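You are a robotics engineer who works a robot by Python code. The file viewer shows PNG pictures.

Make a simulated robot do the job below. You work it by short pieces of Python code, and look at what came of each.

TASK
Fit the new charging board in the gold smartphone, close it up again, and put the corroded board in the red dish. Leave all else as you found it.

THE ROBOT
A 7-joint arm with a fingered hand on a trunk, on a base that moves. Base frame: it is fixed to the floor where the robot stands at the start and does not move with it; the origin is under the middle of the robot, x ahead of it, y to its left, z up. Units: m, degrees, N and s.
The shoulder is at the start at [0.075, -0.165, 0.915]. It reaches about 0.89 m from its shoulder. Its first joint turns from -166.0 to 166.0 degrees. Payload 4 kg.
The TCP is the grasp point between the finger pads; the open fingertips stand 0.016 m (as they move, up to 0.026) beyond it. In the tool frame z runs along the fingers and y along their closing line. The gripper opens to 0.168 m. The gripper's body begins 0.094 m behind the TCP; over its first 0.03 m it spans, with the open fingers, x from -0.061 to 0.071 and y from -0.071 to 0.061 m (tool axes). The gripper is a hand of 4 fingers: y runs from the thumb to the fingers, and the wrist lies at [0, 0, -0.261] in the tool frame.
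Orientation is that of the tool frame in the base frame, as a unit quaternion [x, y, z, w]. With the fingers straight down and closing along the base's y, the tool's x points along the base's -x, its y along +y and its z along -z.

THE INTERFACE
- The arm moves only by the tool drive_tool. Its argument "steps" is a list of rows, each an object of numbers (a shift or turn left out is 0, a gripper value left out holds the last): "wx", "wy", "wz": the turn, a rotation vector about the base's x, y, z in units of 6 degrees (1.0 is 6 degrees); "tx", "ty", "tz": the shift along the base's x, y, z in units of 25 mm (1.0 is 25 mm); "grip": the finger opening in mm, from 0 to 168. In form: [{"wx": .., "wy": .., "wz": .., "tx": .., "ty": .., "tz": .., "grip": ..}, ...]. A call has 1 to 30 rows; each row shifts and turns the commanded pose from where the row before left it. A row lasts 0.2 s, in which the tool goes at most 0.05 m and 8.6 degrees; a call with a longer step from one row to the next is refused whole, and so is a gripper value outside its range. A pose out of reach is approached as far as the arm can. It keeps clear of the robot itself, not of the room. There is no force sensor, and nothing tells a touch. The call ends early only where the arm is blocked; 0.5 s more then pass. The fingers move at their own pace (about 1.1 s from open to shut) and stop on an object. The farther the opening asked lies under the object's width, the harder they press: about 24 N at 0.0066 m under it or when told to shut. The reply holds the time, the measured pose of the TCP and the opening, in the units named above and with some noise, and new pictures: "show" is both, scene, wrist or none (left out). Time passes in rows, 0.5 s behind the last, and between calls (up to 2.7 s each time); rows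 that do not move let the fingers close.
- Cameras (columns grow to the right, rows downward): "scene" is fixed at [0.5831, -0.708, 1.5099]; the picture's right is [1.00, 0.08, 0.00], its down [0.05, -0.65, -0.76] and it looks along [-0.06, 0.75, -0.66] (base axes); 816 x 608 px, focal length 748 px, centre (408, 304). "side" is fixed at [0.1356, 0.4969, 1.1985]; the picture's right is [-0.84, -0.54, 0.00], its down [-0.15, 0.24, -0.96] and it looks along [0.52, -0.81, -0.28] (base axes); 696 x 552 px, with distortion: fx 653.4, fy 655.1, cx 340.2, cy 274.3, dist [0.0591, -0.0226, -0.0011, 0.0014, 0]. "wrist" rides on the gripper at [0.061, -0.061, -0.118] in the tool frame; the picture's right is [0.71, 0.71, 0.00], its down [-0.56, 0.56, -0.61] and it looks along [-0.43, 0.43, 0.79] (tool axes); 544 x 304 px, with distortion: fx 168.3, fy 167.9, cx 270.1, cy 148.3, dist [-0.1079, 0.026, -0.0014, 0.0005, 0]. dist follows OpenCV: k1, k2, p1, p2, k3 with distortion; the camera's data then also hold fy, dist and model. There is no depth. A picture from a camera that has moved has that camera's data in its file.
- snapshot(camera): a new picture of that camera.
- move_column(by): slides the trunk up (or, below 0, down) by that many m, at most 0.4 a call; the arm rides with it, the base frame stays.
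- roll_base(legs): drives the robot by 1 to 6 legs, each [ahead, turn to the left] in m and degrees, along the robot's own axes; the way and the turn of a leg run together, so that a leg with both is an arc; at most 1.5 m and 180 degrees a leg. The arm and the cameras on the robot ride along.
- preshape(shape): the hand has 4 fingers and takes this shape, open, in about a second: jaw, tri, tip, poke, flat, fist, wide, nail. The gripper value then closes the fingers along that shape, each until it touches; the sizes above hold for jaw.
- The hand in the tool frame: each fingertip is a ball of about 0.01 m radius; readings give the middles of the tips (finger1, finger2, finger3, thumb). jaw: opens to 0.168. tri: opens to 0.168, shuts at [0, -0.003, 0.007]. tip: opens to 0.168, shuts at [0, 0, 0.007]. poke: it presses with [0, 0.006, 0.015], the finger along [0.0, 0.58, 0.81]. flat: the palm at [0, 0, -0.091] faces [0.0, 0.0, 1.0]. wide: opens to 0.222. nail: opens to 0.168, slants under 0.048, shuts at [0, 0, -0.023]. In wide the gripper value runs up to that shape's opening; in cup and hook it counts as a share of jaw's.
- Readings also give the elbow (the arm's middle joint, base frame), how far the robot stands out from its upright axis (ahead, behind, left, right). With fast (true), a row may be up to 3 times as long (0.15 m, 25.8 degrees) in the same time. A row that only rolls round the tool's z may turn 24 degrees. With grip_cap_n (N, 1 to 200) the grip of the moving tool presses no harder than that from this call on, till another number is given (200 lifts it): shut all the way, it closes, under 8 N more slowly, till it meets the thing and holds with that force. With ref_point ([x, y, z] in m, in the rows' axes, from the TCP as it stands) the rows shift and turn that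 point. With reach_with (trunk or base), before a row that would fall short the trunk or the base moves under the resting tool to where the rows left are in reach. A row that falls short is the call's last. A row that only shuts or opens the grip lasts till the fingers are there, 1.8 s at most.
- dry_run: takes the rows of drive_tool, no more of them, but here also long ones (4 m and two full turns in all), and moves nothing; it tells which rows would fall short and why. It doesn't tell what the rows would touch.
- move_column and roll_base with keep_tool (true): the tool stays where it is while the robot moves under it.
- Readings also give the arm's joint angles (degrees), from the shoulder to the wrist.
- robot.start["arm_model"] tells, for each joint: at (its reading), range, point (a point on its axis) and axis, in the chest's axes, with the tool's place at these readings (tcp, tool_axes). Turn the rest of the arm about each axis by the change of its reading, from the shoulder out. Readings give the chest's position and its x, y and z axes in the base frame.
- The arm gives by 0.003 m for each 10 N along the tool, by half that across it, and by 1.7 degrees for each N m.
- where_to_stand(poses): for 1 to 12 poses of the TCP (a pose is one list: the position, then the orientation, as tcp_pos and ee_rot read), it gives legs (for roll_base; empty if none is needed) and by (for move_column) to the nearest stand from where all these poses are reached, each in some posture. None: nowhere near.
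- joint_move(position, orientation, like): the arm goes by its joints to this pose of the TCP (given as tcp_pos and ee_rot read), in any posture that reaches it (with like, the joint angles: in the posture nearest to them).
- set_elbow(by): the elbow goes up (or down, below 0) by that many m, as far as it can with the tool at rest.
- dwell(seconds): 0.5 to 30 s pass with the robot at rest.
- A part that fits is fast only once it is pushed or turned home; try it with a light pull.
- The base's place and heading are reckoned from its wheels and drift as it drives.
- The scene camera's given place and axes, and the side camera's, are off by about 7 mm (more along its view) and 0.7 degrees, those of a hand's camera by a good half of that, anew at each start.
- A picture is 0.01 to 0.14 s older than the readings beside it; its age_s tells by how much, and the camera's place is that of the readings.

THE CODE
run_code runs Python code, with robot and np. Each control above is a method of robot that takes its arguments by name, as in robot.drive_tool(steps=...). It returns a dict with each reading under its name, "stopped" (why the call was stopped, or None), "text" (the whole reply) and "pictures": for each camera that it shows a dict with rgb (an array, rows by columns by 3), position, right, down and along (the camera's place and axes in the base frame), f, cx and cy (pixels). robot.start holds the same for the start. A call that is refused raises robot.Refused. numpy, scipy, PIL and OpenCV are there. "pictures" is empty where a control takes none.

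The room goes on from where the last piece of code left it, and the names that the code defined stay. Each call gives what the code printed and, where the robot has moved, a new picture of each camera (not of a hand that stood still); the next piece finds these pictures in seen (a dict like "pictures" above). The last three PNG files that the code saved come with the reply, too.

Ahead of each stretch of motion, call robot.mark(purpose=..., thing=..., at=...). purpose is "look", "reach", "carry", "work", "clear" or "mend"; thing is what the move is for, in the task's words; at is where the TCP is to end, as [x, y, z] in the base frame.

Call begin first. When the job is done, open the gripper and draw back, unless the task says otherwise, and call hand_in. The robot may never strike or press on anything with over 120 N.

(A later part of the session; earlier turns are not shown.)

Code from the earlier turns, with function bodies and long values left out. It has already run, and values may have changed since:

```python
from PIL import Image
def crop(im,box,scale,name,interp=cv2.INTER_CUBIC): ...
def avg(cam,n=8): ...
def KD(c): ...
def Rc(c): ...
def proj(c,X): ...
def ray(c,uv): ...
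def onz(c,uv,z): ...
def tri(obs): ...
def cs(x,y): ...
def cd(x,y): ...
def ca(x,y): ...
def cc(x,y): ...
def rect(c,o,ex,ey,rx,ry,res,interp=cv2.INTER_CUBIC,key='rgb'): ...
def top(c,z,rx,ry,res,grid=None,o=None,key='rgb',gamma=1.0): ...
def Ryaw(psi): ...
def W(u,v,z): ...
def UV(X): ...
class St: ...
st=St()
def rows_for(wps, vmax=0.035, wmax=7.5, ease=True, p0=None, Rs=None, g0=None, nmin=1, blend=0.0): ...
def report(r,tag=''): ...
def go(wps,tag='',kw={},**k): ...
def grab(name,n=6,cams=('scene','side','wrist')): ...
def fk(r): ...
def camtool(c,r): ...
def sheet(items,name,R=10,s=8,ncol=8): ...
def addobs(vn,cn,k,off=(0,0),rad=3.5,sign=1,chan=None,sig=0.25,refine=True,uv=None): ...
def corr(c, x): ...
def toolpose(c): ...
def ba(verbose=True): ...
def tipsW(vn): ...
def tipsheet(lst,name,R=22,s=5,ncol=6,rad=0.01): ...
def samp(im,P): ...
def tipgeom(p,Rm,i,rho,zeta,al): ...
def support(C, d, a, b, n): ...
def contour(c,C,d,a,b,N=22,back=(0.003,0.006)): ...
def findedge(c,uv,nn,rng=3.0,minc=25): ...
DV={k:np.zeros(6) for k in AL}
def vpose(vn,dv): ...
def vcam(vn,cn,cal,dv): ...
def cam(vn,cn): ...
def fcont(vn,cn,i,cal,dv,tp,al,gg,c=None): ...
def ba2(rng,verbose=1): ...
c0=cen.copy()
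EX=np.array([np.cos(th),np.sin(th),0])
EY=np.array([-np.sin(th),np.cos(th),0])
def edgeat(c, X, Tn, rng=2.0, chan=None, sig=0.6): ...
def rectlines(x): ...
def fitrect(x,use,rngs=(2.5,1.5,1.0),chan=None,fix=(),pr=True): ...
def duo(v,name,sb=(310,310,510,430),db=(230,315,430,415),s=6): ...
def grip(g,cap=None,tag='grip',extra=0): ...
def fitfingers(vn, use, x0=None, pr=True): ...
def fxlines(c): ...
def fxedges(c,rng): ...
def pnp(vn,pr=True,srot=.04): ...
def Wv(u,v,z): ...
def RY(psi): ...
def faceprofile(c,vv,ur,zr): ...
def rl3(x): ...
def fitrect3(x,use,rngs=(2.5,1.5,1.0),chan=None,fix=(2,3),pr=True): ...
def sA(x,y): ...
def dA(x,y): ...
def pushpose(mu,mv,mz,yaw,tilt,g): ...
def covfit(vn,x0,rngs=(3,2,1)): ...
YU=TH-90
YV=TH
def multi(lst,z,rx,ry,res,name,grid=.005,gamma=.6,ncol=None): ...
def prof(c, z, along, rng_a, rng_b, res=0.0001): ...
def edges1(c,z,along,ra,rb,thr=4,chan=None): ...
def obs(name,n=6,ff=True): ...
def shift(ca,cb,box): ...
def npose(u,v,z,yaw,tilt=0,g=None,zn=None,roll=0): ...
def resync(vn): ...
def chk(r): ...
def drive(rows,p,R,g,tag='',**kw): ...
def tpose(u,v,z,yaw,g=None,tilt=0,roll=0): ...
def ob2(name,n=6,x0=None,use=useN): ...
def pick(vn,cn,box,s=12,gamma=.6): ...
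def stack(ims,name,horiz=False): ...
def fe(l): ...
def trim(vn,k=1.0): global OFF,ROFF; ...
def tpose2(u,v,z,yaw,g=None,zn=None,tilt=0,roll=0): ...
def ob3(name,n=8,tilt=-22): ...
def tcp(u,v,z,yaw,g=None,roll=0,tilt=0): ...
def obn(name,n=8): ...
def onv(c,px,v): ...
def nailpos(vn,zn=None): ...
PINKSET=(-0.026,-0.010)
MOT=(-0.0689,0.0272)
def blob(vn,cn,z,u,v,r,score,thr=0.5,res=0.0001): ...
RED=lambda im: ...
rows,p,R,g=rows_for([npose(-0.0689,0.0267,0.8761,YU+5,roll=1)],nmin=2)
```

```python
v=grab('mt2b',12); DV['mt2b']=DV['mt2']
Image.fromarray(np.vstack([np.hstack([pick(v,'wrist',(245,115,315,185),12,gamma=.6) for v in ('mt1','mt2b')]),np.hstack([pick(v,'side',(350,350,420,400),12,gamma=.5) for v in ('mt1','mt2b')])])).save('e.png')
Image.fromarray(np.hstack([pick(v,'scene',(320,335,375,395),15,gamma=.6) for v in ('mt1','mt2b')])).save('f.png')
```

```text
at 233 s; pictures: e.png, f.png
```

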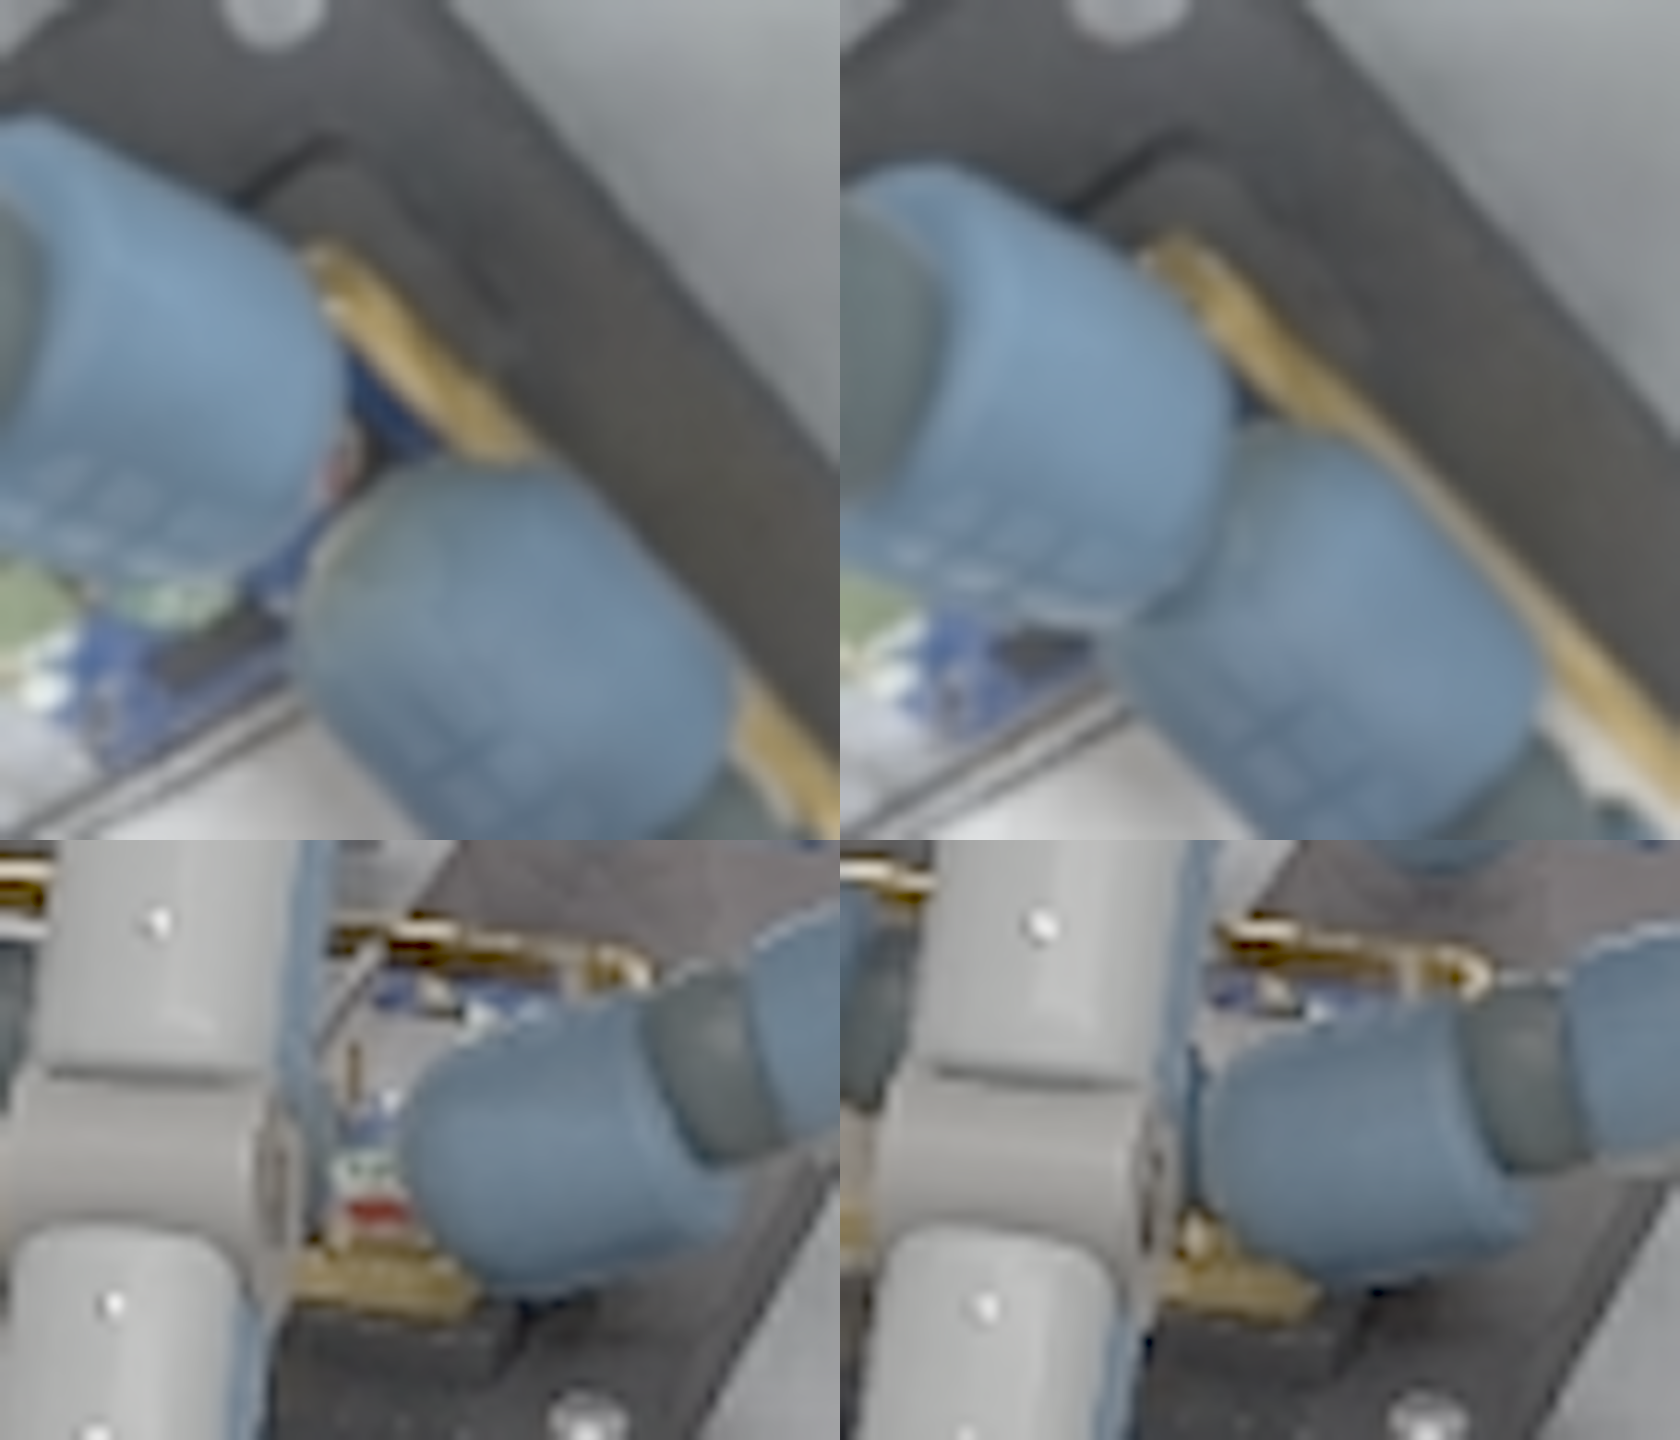

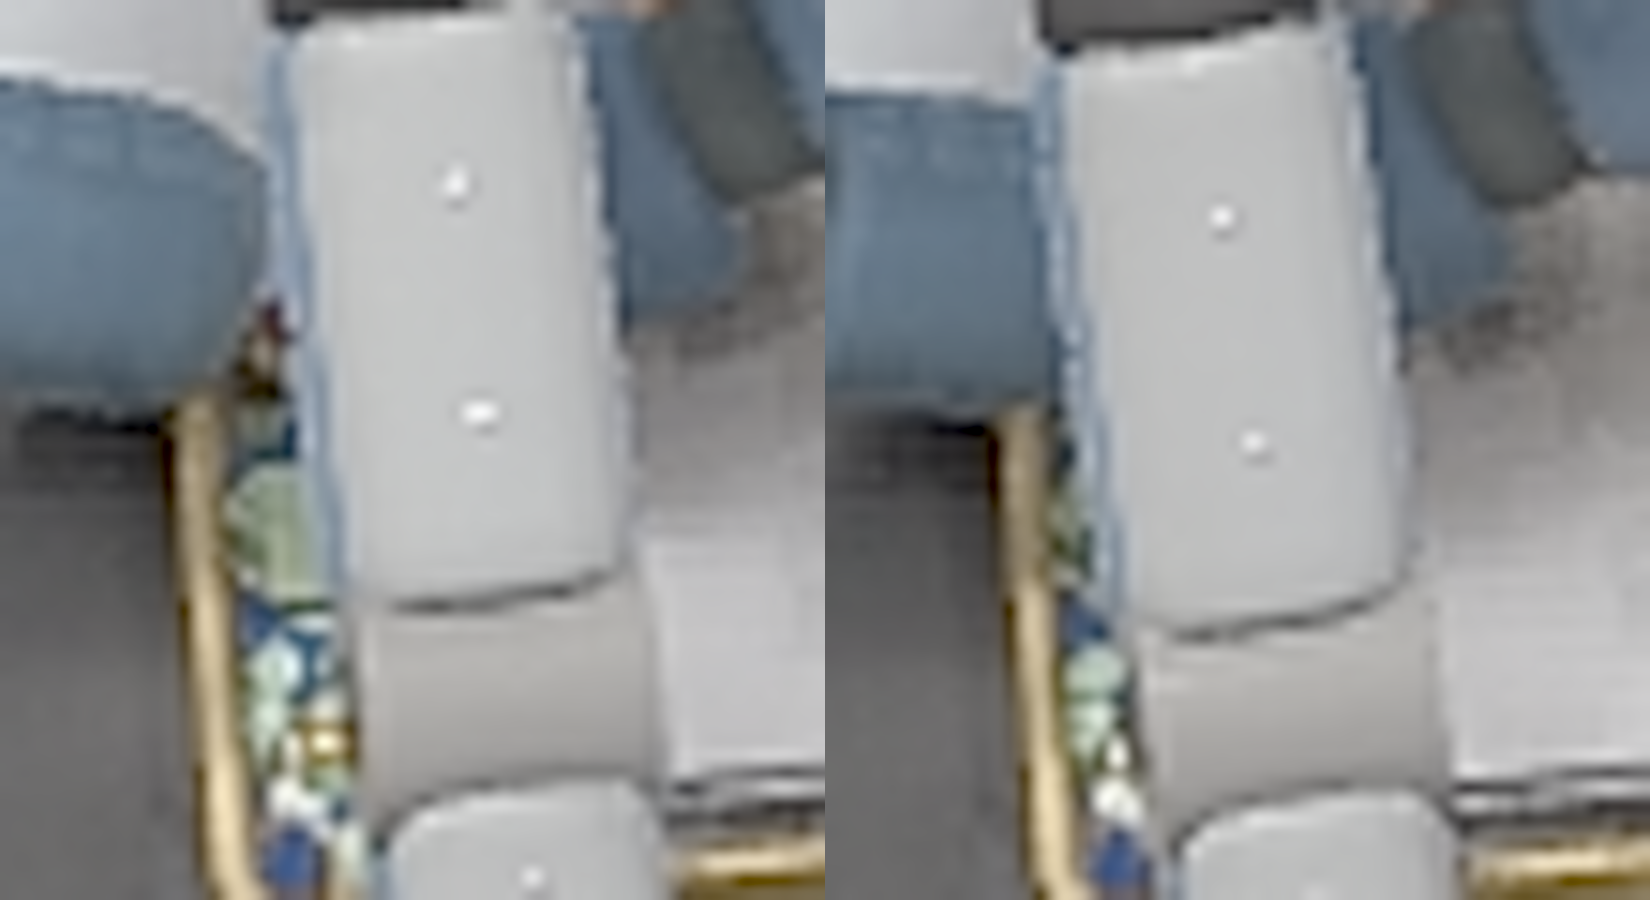

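```python
robot.mark(purpose='carry',thing='red vibration motor',at=list(npose(-0.020,0.018,0.8815,YU)[0]))
p1=st.p.copy()
rows=[dict(tz=x/25.) for x in (0.8,0.8,0.8,1.0,1.4,2.0,2.5,2.2)]
r=drive(rows,p1+np.array([0,0,0.0115]),st.R,0,'lift')
v=obn('mt3'); print(nailpos('mt3'))
stack([pick('mt3','wrist',(245,115,315,185),13,gamma=.7),pick('mt3','side',(350,340,410,400),15,gamma=.55)],'e.png',horiz=True)
```

```text
lift t 235.4 stop None uvz [-69.4  26.1 877.2] err [ 0.23 -1.16  0.36] rot [-0.12  0.03 -0.15] open 0.0001
   tips [[121.4, -0.3, -9.6], [0.5, 8.0, -23.0], [-120.2, 0.7, -8.0], [-0.2, -8.3, -22.2]]
   j [2.5, 17.1, -11.2, 133.3, 0.5, 58.7, -37.9]
mt3 n [('+u', 3), ('-u', 10), ('+v', 18), ('-v', 6)] rms 0.17 dv [ 0.   -0.   -0.01] [-0.8 -1.7 -0.5] sd [0.16 0.13 0.32] 
    TCP [-69.2   26.87 876.56] -cmd [ 0.42 -0.35 -0.28] rot [-0.07  0.16  0.  ]
mt3 1 rho 10.8 zeta -19.8 tilt -68.0 n 15 rms 0.31 read [  0.5   8.  -23. ] C [-58.1  27.7 896.2]
mt3 3 rho 13.1 zeta -21.9 tilt -74.7 n 30 rms 0.35 read [ -0.2  -8.3 -22.2] C [-81.9  25.6 898.7]
[-69.    26.81 888.76]
at 235 s; pictures: scene, wrist, side, e.png
```

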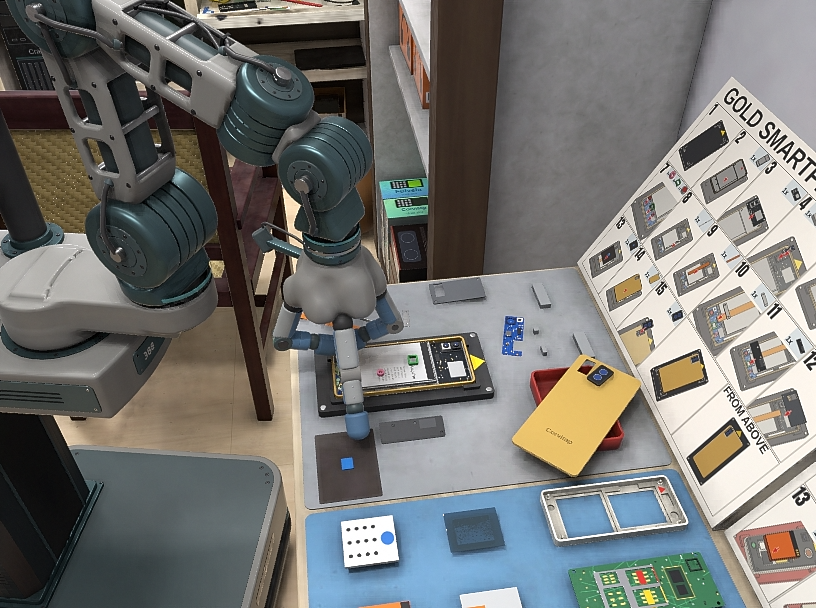

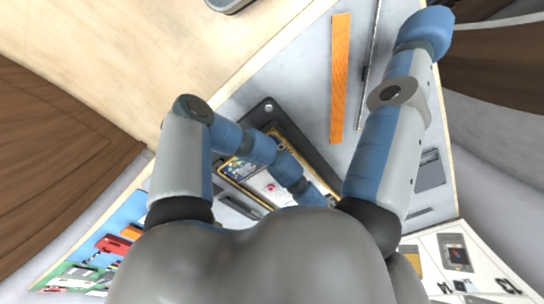

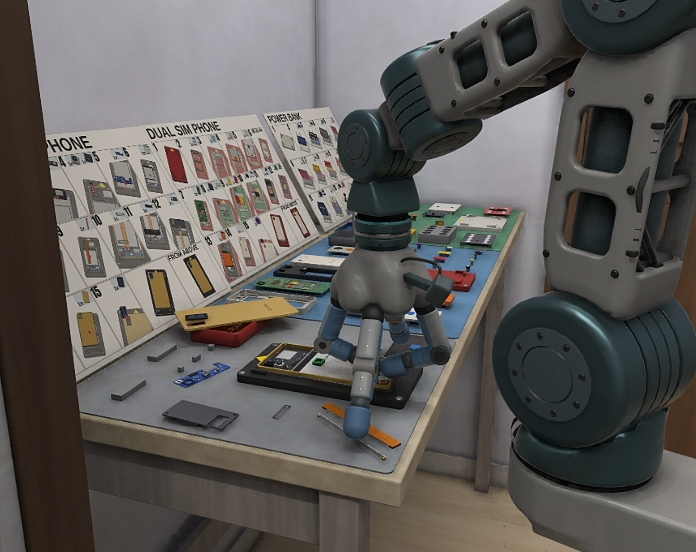

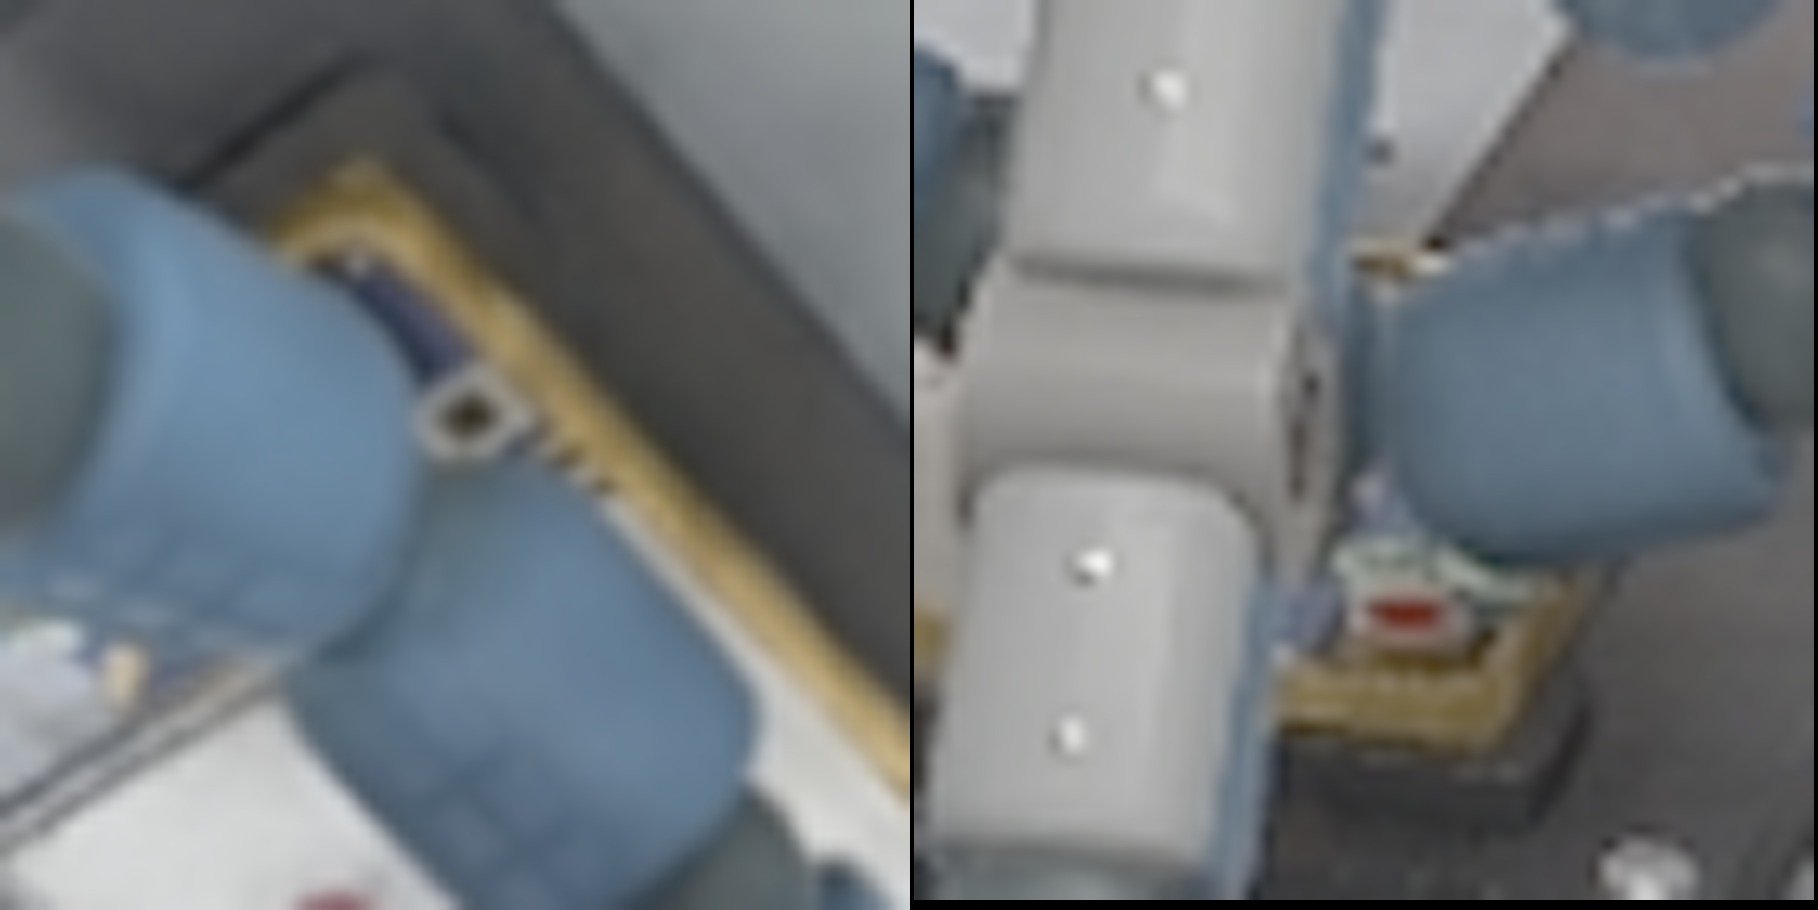

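```python
robot.mark(purpose='mend',thing='corroded charging board',at=list(tcp(-0.0702,-0.0077,0.8935,YV)[0]))
go([tcp(-0.069,0.022,0.905,YU+12),tcp(-0.070,0.008,0.922,YU+45)],'up',vmax=0.025)
r=robot.preshape(shape='tip'); st.g=168; report(r,'tip')
v=grab('ob8',8); pnp('ob8')
OB2=(-0.0702,-0.0077)
go([tcp(-0.070,-0.006,0.913,YV-2,11.5),tcp(*OB2,0.902,YV,11.5)],'toboard',kw=dict(grip_cap_n=12),wmax=6)
r=robot.dwell(seconds=0.5); report(r,'dw')
v=ob3('ob9',12,-40)
multi([('ob8','wrist'),('ob9','wrist'),('ob8','side')],0.878,(-0.082,-0.048),(-0.038,0.038),0.0001,'d.png',gamma=.7)
```

```text
up t 237.4 stop None uvz [-70.9   7.7 922.7] err [-0.37 -0.81 -0.74] rot [ 0.12  0.11 -0.28] open 0.0001
   tips [[121.4, -0.3, -9.6], [0.5, 8.0, -23.0], [-120.2, 0.7, -8.0], [-0.2, -8.3, -22.2]]
   j [11.8, 7.0, -15.0, 127.1, -1.4, 68.0, -75.2]
tip t 238.3 stop None uvz [-70.8   7.9 922.7] err [-0.32 -0.61 -0.74] rot [-0.02  0.03 -0.28] open 0.1638
   tips [[124.3, -0.1, -13.4], [0.3, 86.1, 9.6], [-124.1, 0.2, -12.9], [-0.9, -89.3, 8.0]]
ob8 n [('+u', 1), ('-u', 25), ('+v', 25), ('-v', 25)] rms 0.13 dv [-0.01  0.01  0.03] [-0.6 -1.8 -1. ] sd [0.13 0.1  0.27] 
    TCP [-70.77   8.49 922.23] -cmd [-0.27 -0.05 -1.21] rot [ 0.02  0.09 -0.31]
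toboard t 240.8 stop None uvz [-70.   -7.1 902.2] err [ 0.67  0.04 -1.24] rot [ 0.13 -0.01 -0.24] open 0.0155
   tips [[124.3, -0.1, -13.4], [-0.7, 18.3, 7.3], [-125.5, 0.1, -12.9], [-0.4, -17.4, 6.5]]
   j [21.1, -5.2, -11.8, 128.4, -1.5, 63.3, -117.2]
dw t 241.3 stop None uvz [-70.1  -7.1 902.3] err [ 0.57  0.06 -1.14] rot [ 0.26 -0.11 -0.24] open 0.0156
   tips [[119.8, 0.3, -9.0], [0.1, 6.5, 1.6], [-120.6, 0.2, -9.0], [0.2, -9.8, 2.3]]
ob9 n [('-u', 25), ('+v', 21), ('-v', 6)] rms 0.1 dv [-0.    0.01 -0.01] [-0.4 -0.5 -1.1] sd [0.09 0.19 0.32] 
    TCP [-69.67  -7.4  901.9 ] -cmd [ 1.04 -0.24 -1.54] rot [ 0.14 -0.1  -0.22]
ob9 1 rho 10.2 zeta 3.0 tilt -46.9 n 17 rms 0.22 read [0.1 6.5 1.6] C [-69.6   2.8 899. ]
ob9 3 rho 11.7 zeta 4.0 tilt -43.0 n 26 rms 0.21 read [ 0.2 -9.8  2.3] C [-69.7 -19.1 897.8]
at 241 s; pictures: scene, wrist, side, d.png
```

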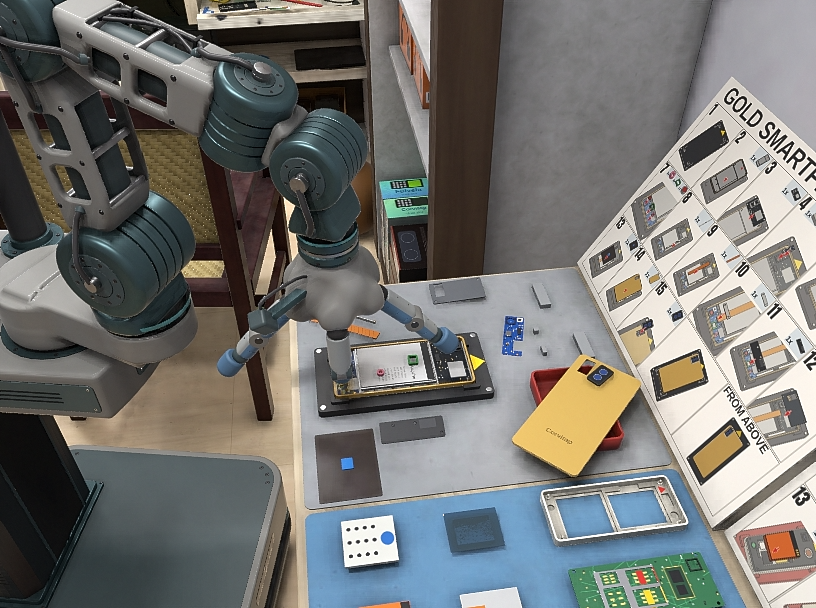

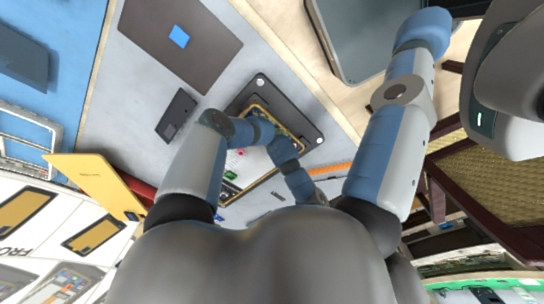

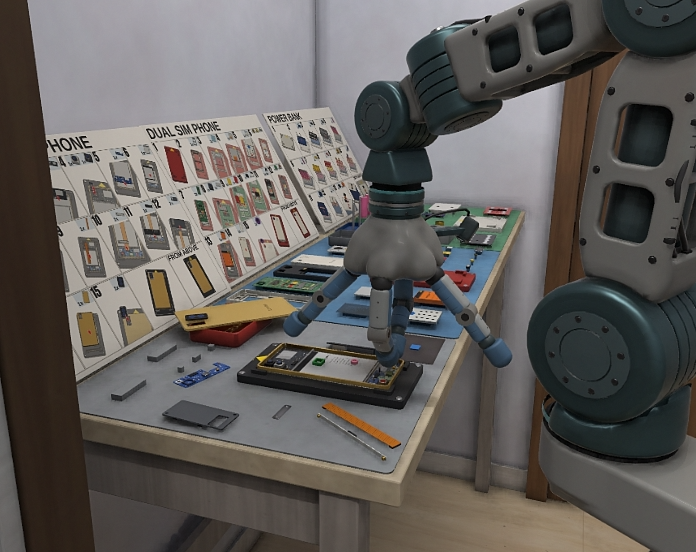

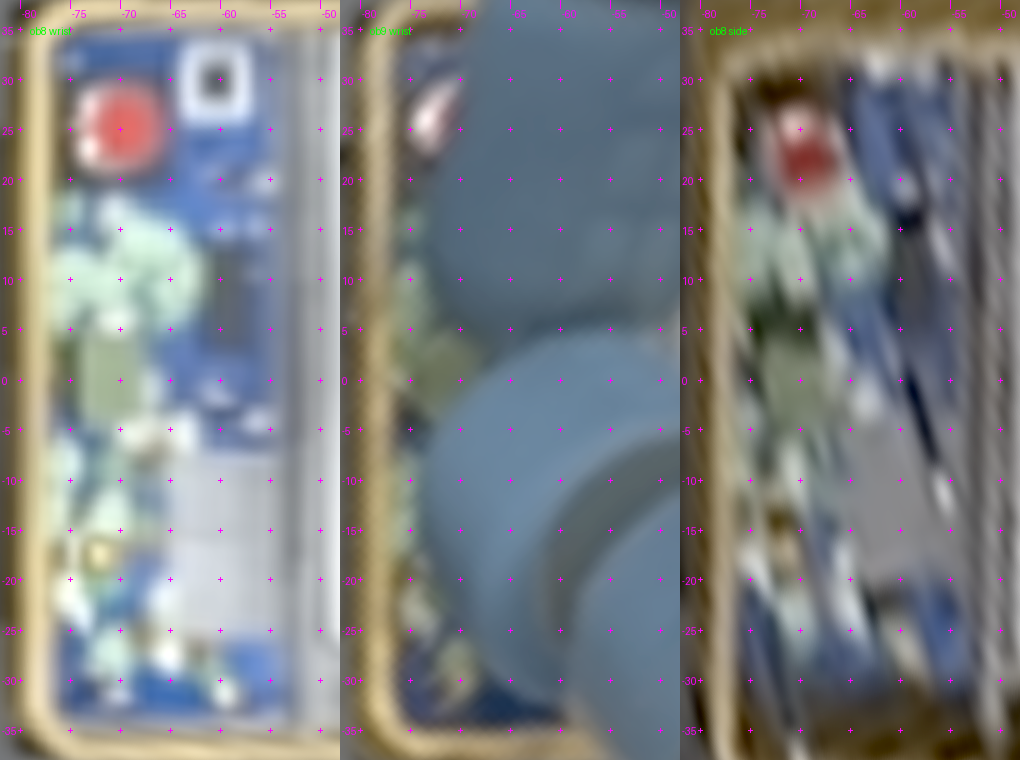

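```python
r=robot.dwell(seconds=1.0); report(r,'dw')
t=np.array(r['fingertips'])*1000
if abs(t[1,1]-t[3,1]-30.3)<2.5 and min(t[1,2],t[3,2])>5:
    trim('ob9',0.6)
    robot.mark(purpose='reach',thing='corroded charging board',at=list(tcp(-0.0703,-0.0074,0.8933,YV)[0]))
    go([tcp(-0.0703,-0.0074,0.8930,YV)],'down',nmin=6)
    v=ob3('ob10',10,-40)
```

```text
dw t 242.3 stop None uvz [-70.1  -7.1 902.4] err [ 0.57  0.06 -1.04] rot [ 0.26 -0.11 -0.24] open 0.0119
   tips [[124.1, -0.6, -11.8], [-0.6, 15.3, 5.9], [-124.5, 0.3, -12.8], [-0.5, -15.4, 7.2]]
   OFF [-0.82  0.36  1.5 ] [-0.14  0.1   0.22]
down t 243.9 stop None uvz [-71.7  -8.  894.3] err [-0.54 -0.94 -0.2 ] rot [ 0.31 -0.54 -0.24] open 0.012
   tips [[123.7, 0.1, -13.2], [-0.6, 15.3, 5.9], [-124.5, 0.3, -12.8], [-0.5, -15.4, 7.2]]
   j [20.8, -5.6, -11.7, 130.1, -0.4, 61.3, -117.5]
ob10 n [('+u', 4), ('-u', 25), ('+v', 20), ('-v', 4)] rms 0.17 dv [-0.   -0.   -0.01] [-0.2 -0.9 -0.1] sd [0.09 0.21 0.31] 
    TCP [-71.11  -7.05 893.6 ] -cmd [ 0.01 -0.02 -0.9 ] rot [ 0.22 -0.48 -0.31]
ob10 1 rho 18.1 zeta 7.3 tilt -38.0 n 10 rms 0.41 read [-0.6 15.3  5.9] C [-71.   11.  886.2]
ob10 3 rho 18.8 zeta 6.1 tilt -28.4 n 28 rms 0.38 read [ -0.5 -15.4   7.2] C [-71.1 -25.8 887.5]
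at 244 s; pictures: scene, wrist, side
```

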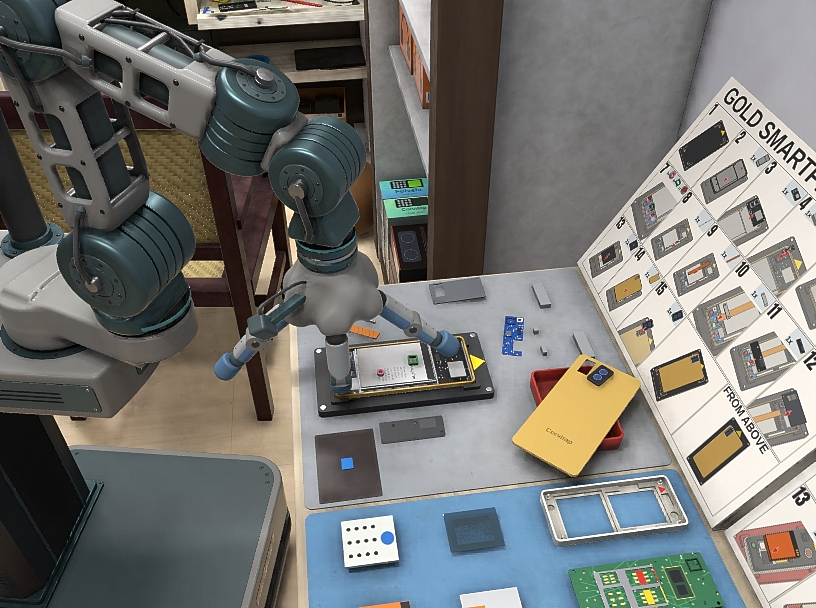

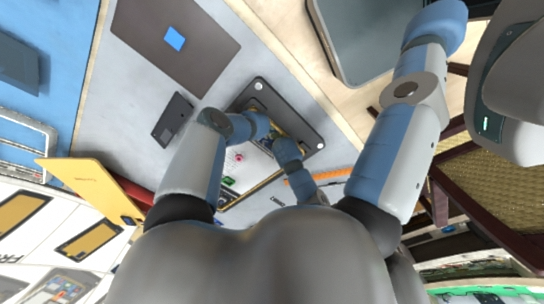

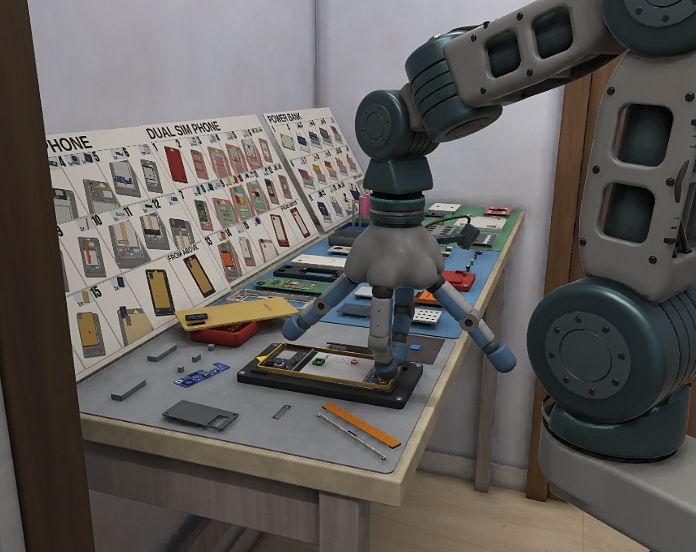

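```python
grip(0,cap=4,extra=2)
robot.mark(purpose='carry',thing='corroded charging board',at=list(tcp(-0.0128,-0.0074,0.898,YV)[0]))
p1=st.p.copy()
rows=[dict(tz=x/25.) for x in (0.8,0.9,1.0,1.1,1.2)]
r=drive(rows,p1+np.array([0,0,0.005]),st.R,0,'lift')
v=ob3('ob11',8,-40)
stack([pick('ob11','wrist',(225,90,315,175),10,gamma=.6),pick('ob11','side',(350,335,420,395),13,gamma=.55)],'e.png',horiz=True)
Image.fromarray(np.hstack([pick(v,'scene',(315,335,385,410),12,gamma=.6) for v in ('ob10','ob11')])).save('f.png')
```

```text
grip t 245.1 stop None uvz [-71.1  -8.  894.2] err [ 0.07 -0.98 -0.3 ] rot [ 0.13  0.02 -0.01] open 0.0042
   tips [[118.1, 0.4, -7.2], [0.5, 11.8, 7.2], [-117.4, -0.1, -8.0], [-0.2, -11.6, 7.5]]
   j [20.8, -5.8, -11.4, 129.6, 0.0, 61.8, -118.0]
lift t 246.6 stop None uvz [-70.3  -7.9 898.2] err [ 0.82 -0.84 -1.3 ] rot [0.   0.12 0.11] open 0.0042
   tips [[107.4, -0.4, 0.2], [0.5, 11.8, 7.2], [-106.7, 0.6, -0.2], [-0.2, -11.6, 7.5]]
   j [20.8, -5.9, -11.6, 129.0, 0.1, 62.7, -118.1]
ob11 n [('-u', 25), ('+v', 21), ('-v', 7)] rms 0.12 dv [-0.01  0.   -0.01] [ 1.3 -1.5 -1.3] sd [0.09 0.19 0.31] 
    TCP [-70.9   -7.56 897.99] -cmd [ 0.22 -0.52 -1.5 ] rot [0.17 0.02 0.05]
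ob11 1 rho 13.9 zeta 7.3 tilt -49.6 n 15 rms 0.26 read [ 0.5 11.8  7.2] C [-71.    6.3 890.7]
ob11 3 rho 14.6 zeta 7.8 tilt -28.0 n 31 rms 0.23 read [ -0.2 -11.6   7.5] C [-70.8 -22.2 890.2]
at 247 s; pictures: scene, wrist, side, e.png, f.png
```

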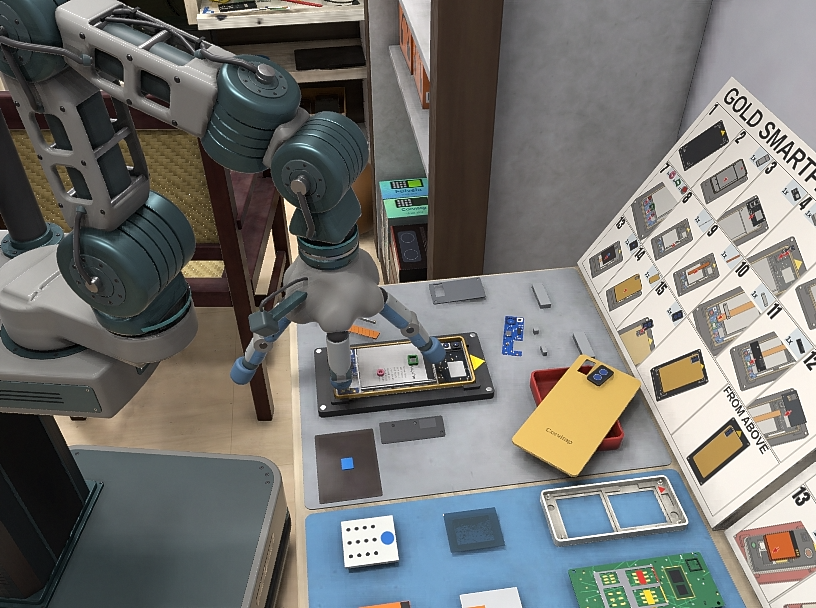

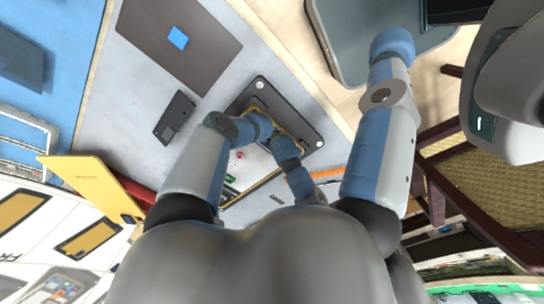

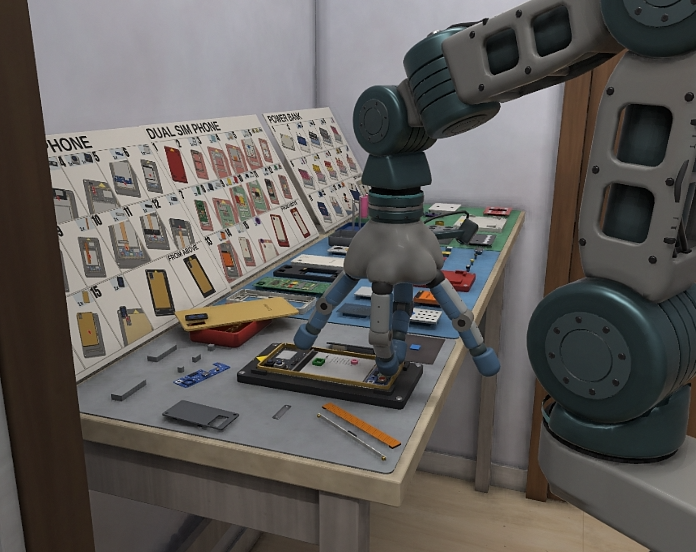

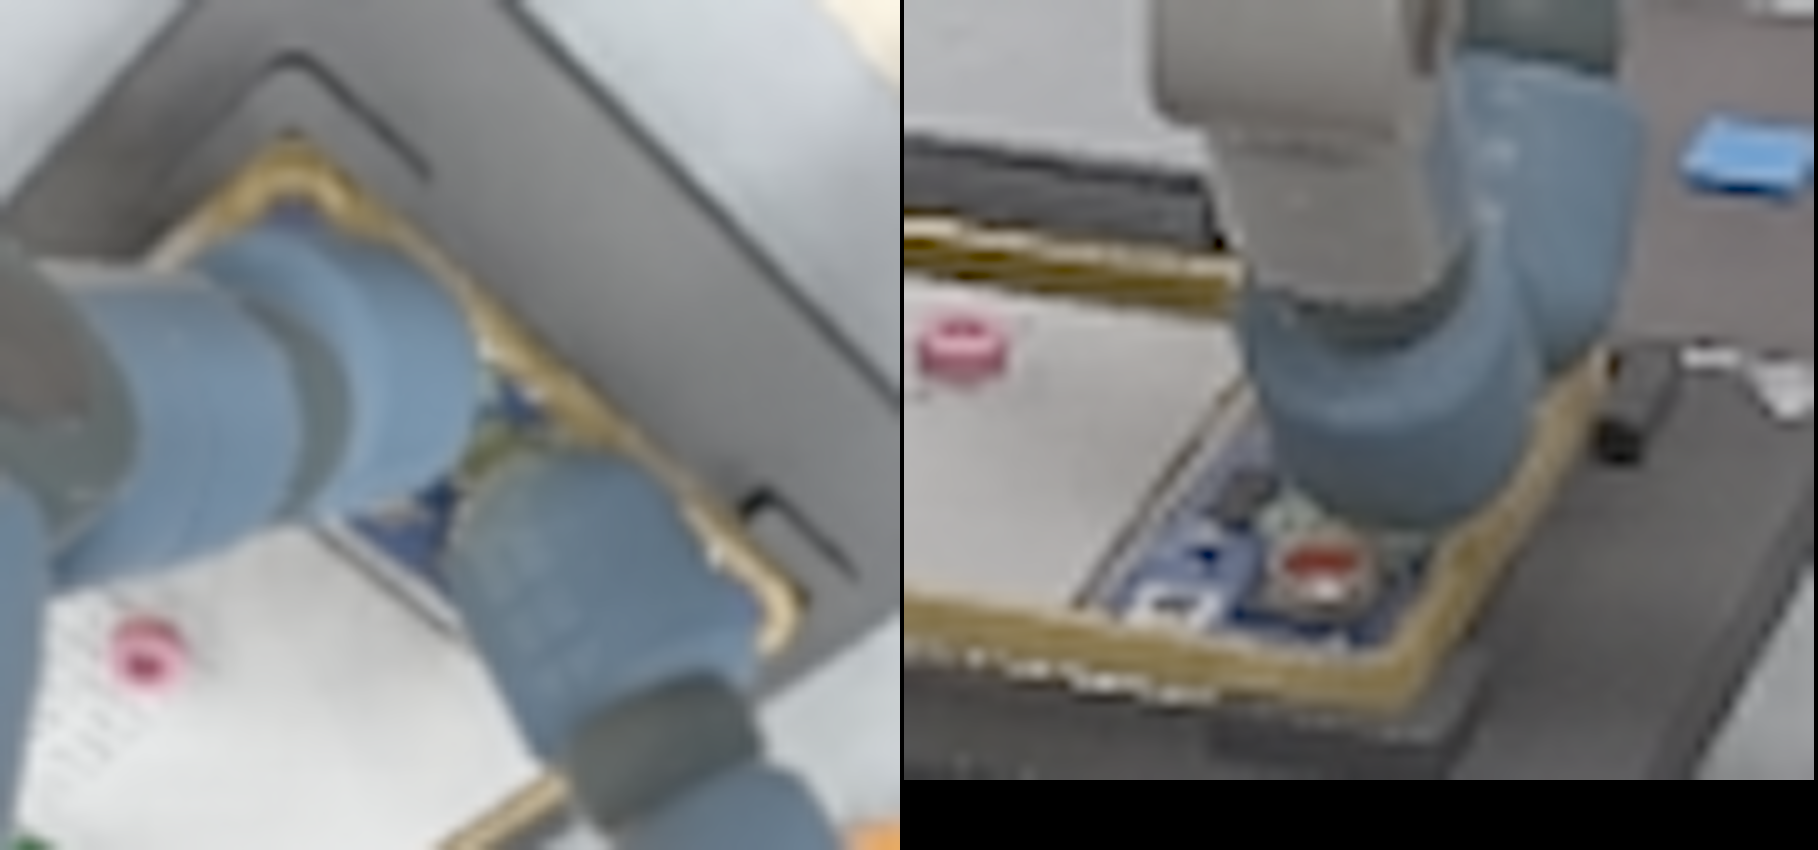

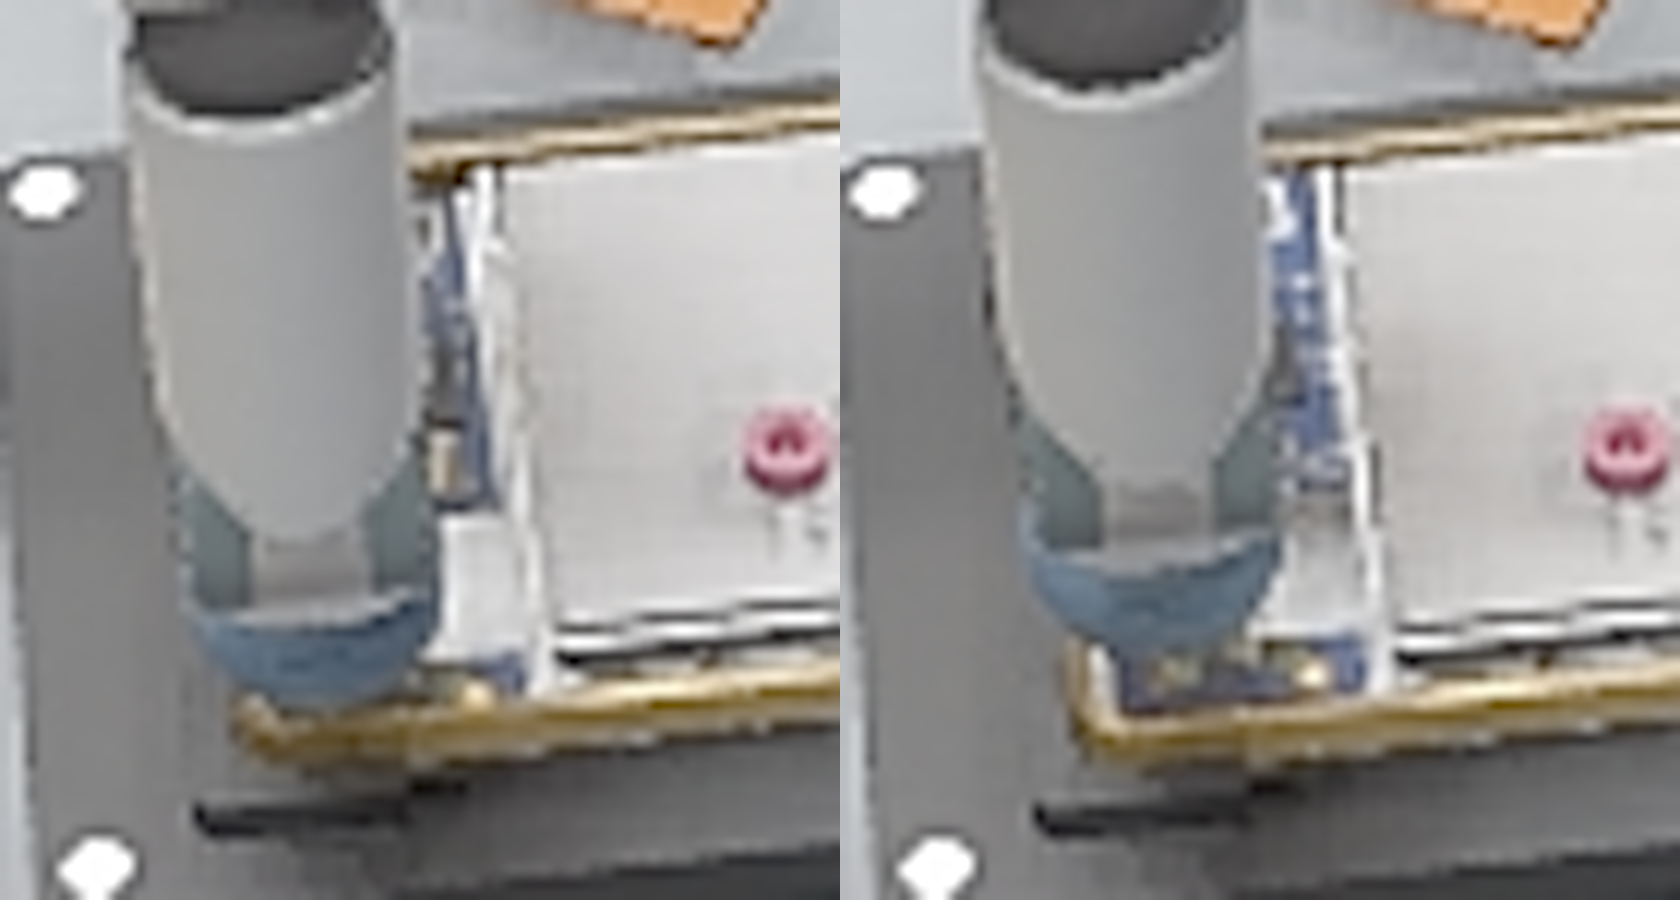

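```python
p1=st.p.copy()
rows=[dict(tz=x/25.) for x in (1.0,1.2,1.3,1.5,1.8,2.0,1.7)]
r=drive(rows,p1+np.array([0,0,0.0105]),st.R,0,'lift')
v=ob3('ob12',10,-40)
stack([pick('ob12','wrist',(225,90,315,175),10,gamma=.6),pick('ob12','side',(350,335,420,395),13,gamma=.55)],'e.png',horiz=True)
Image.fromarray(np.hstack([pick(v,'scene',(315,335,385,410),12,gamma=.6) for v in ('ob11','ob12')])).save('f.png')
```

```text
lift t 248.3 stop None uvz [-69.6  -7.4 908.8] err [ 1.54 -0.39 -1.2 ] rot [0.   0.12 0.11] open 0.0042
   tips [[107.4, -0.4, 0.2], [0.5, 11.8, 7.2], [-106.7, 0.6, -0.2], [-0.2, -11.6, 7.5]]
   j [20.9, -5.9, -12.4, 127.6, 0.0, 64.9, -118.1]
ob12 n [('-u', 25), ('+v', 20), ('-v', 7)] rms 0.08 dv [ 0. -0. -0.] [ 0.9 -0.6  0.5] sd [0.1  0.18 0.33] 
    TCP [-70.97  -7.55 908.24] -cmd [ 0.15 -0.51 -1.76] rot [0.16 0.07 0.11]
ob12 1 rho 15.2 zeta 7.9 tilt -39.4 n 17 rms 0.26 read [ 0.5 11.8  7.2] C [-71.1   7.6 900.4]
ob12 3 rho 14.4 zeta 7.8 tilt -33.6 n 36 rms 0.26 read [ -0.2 -11.6   7.5] C [-70.9 -22.  900.4]
at 248 s; pictures: scene, wrist, side, e.png, f.png
```

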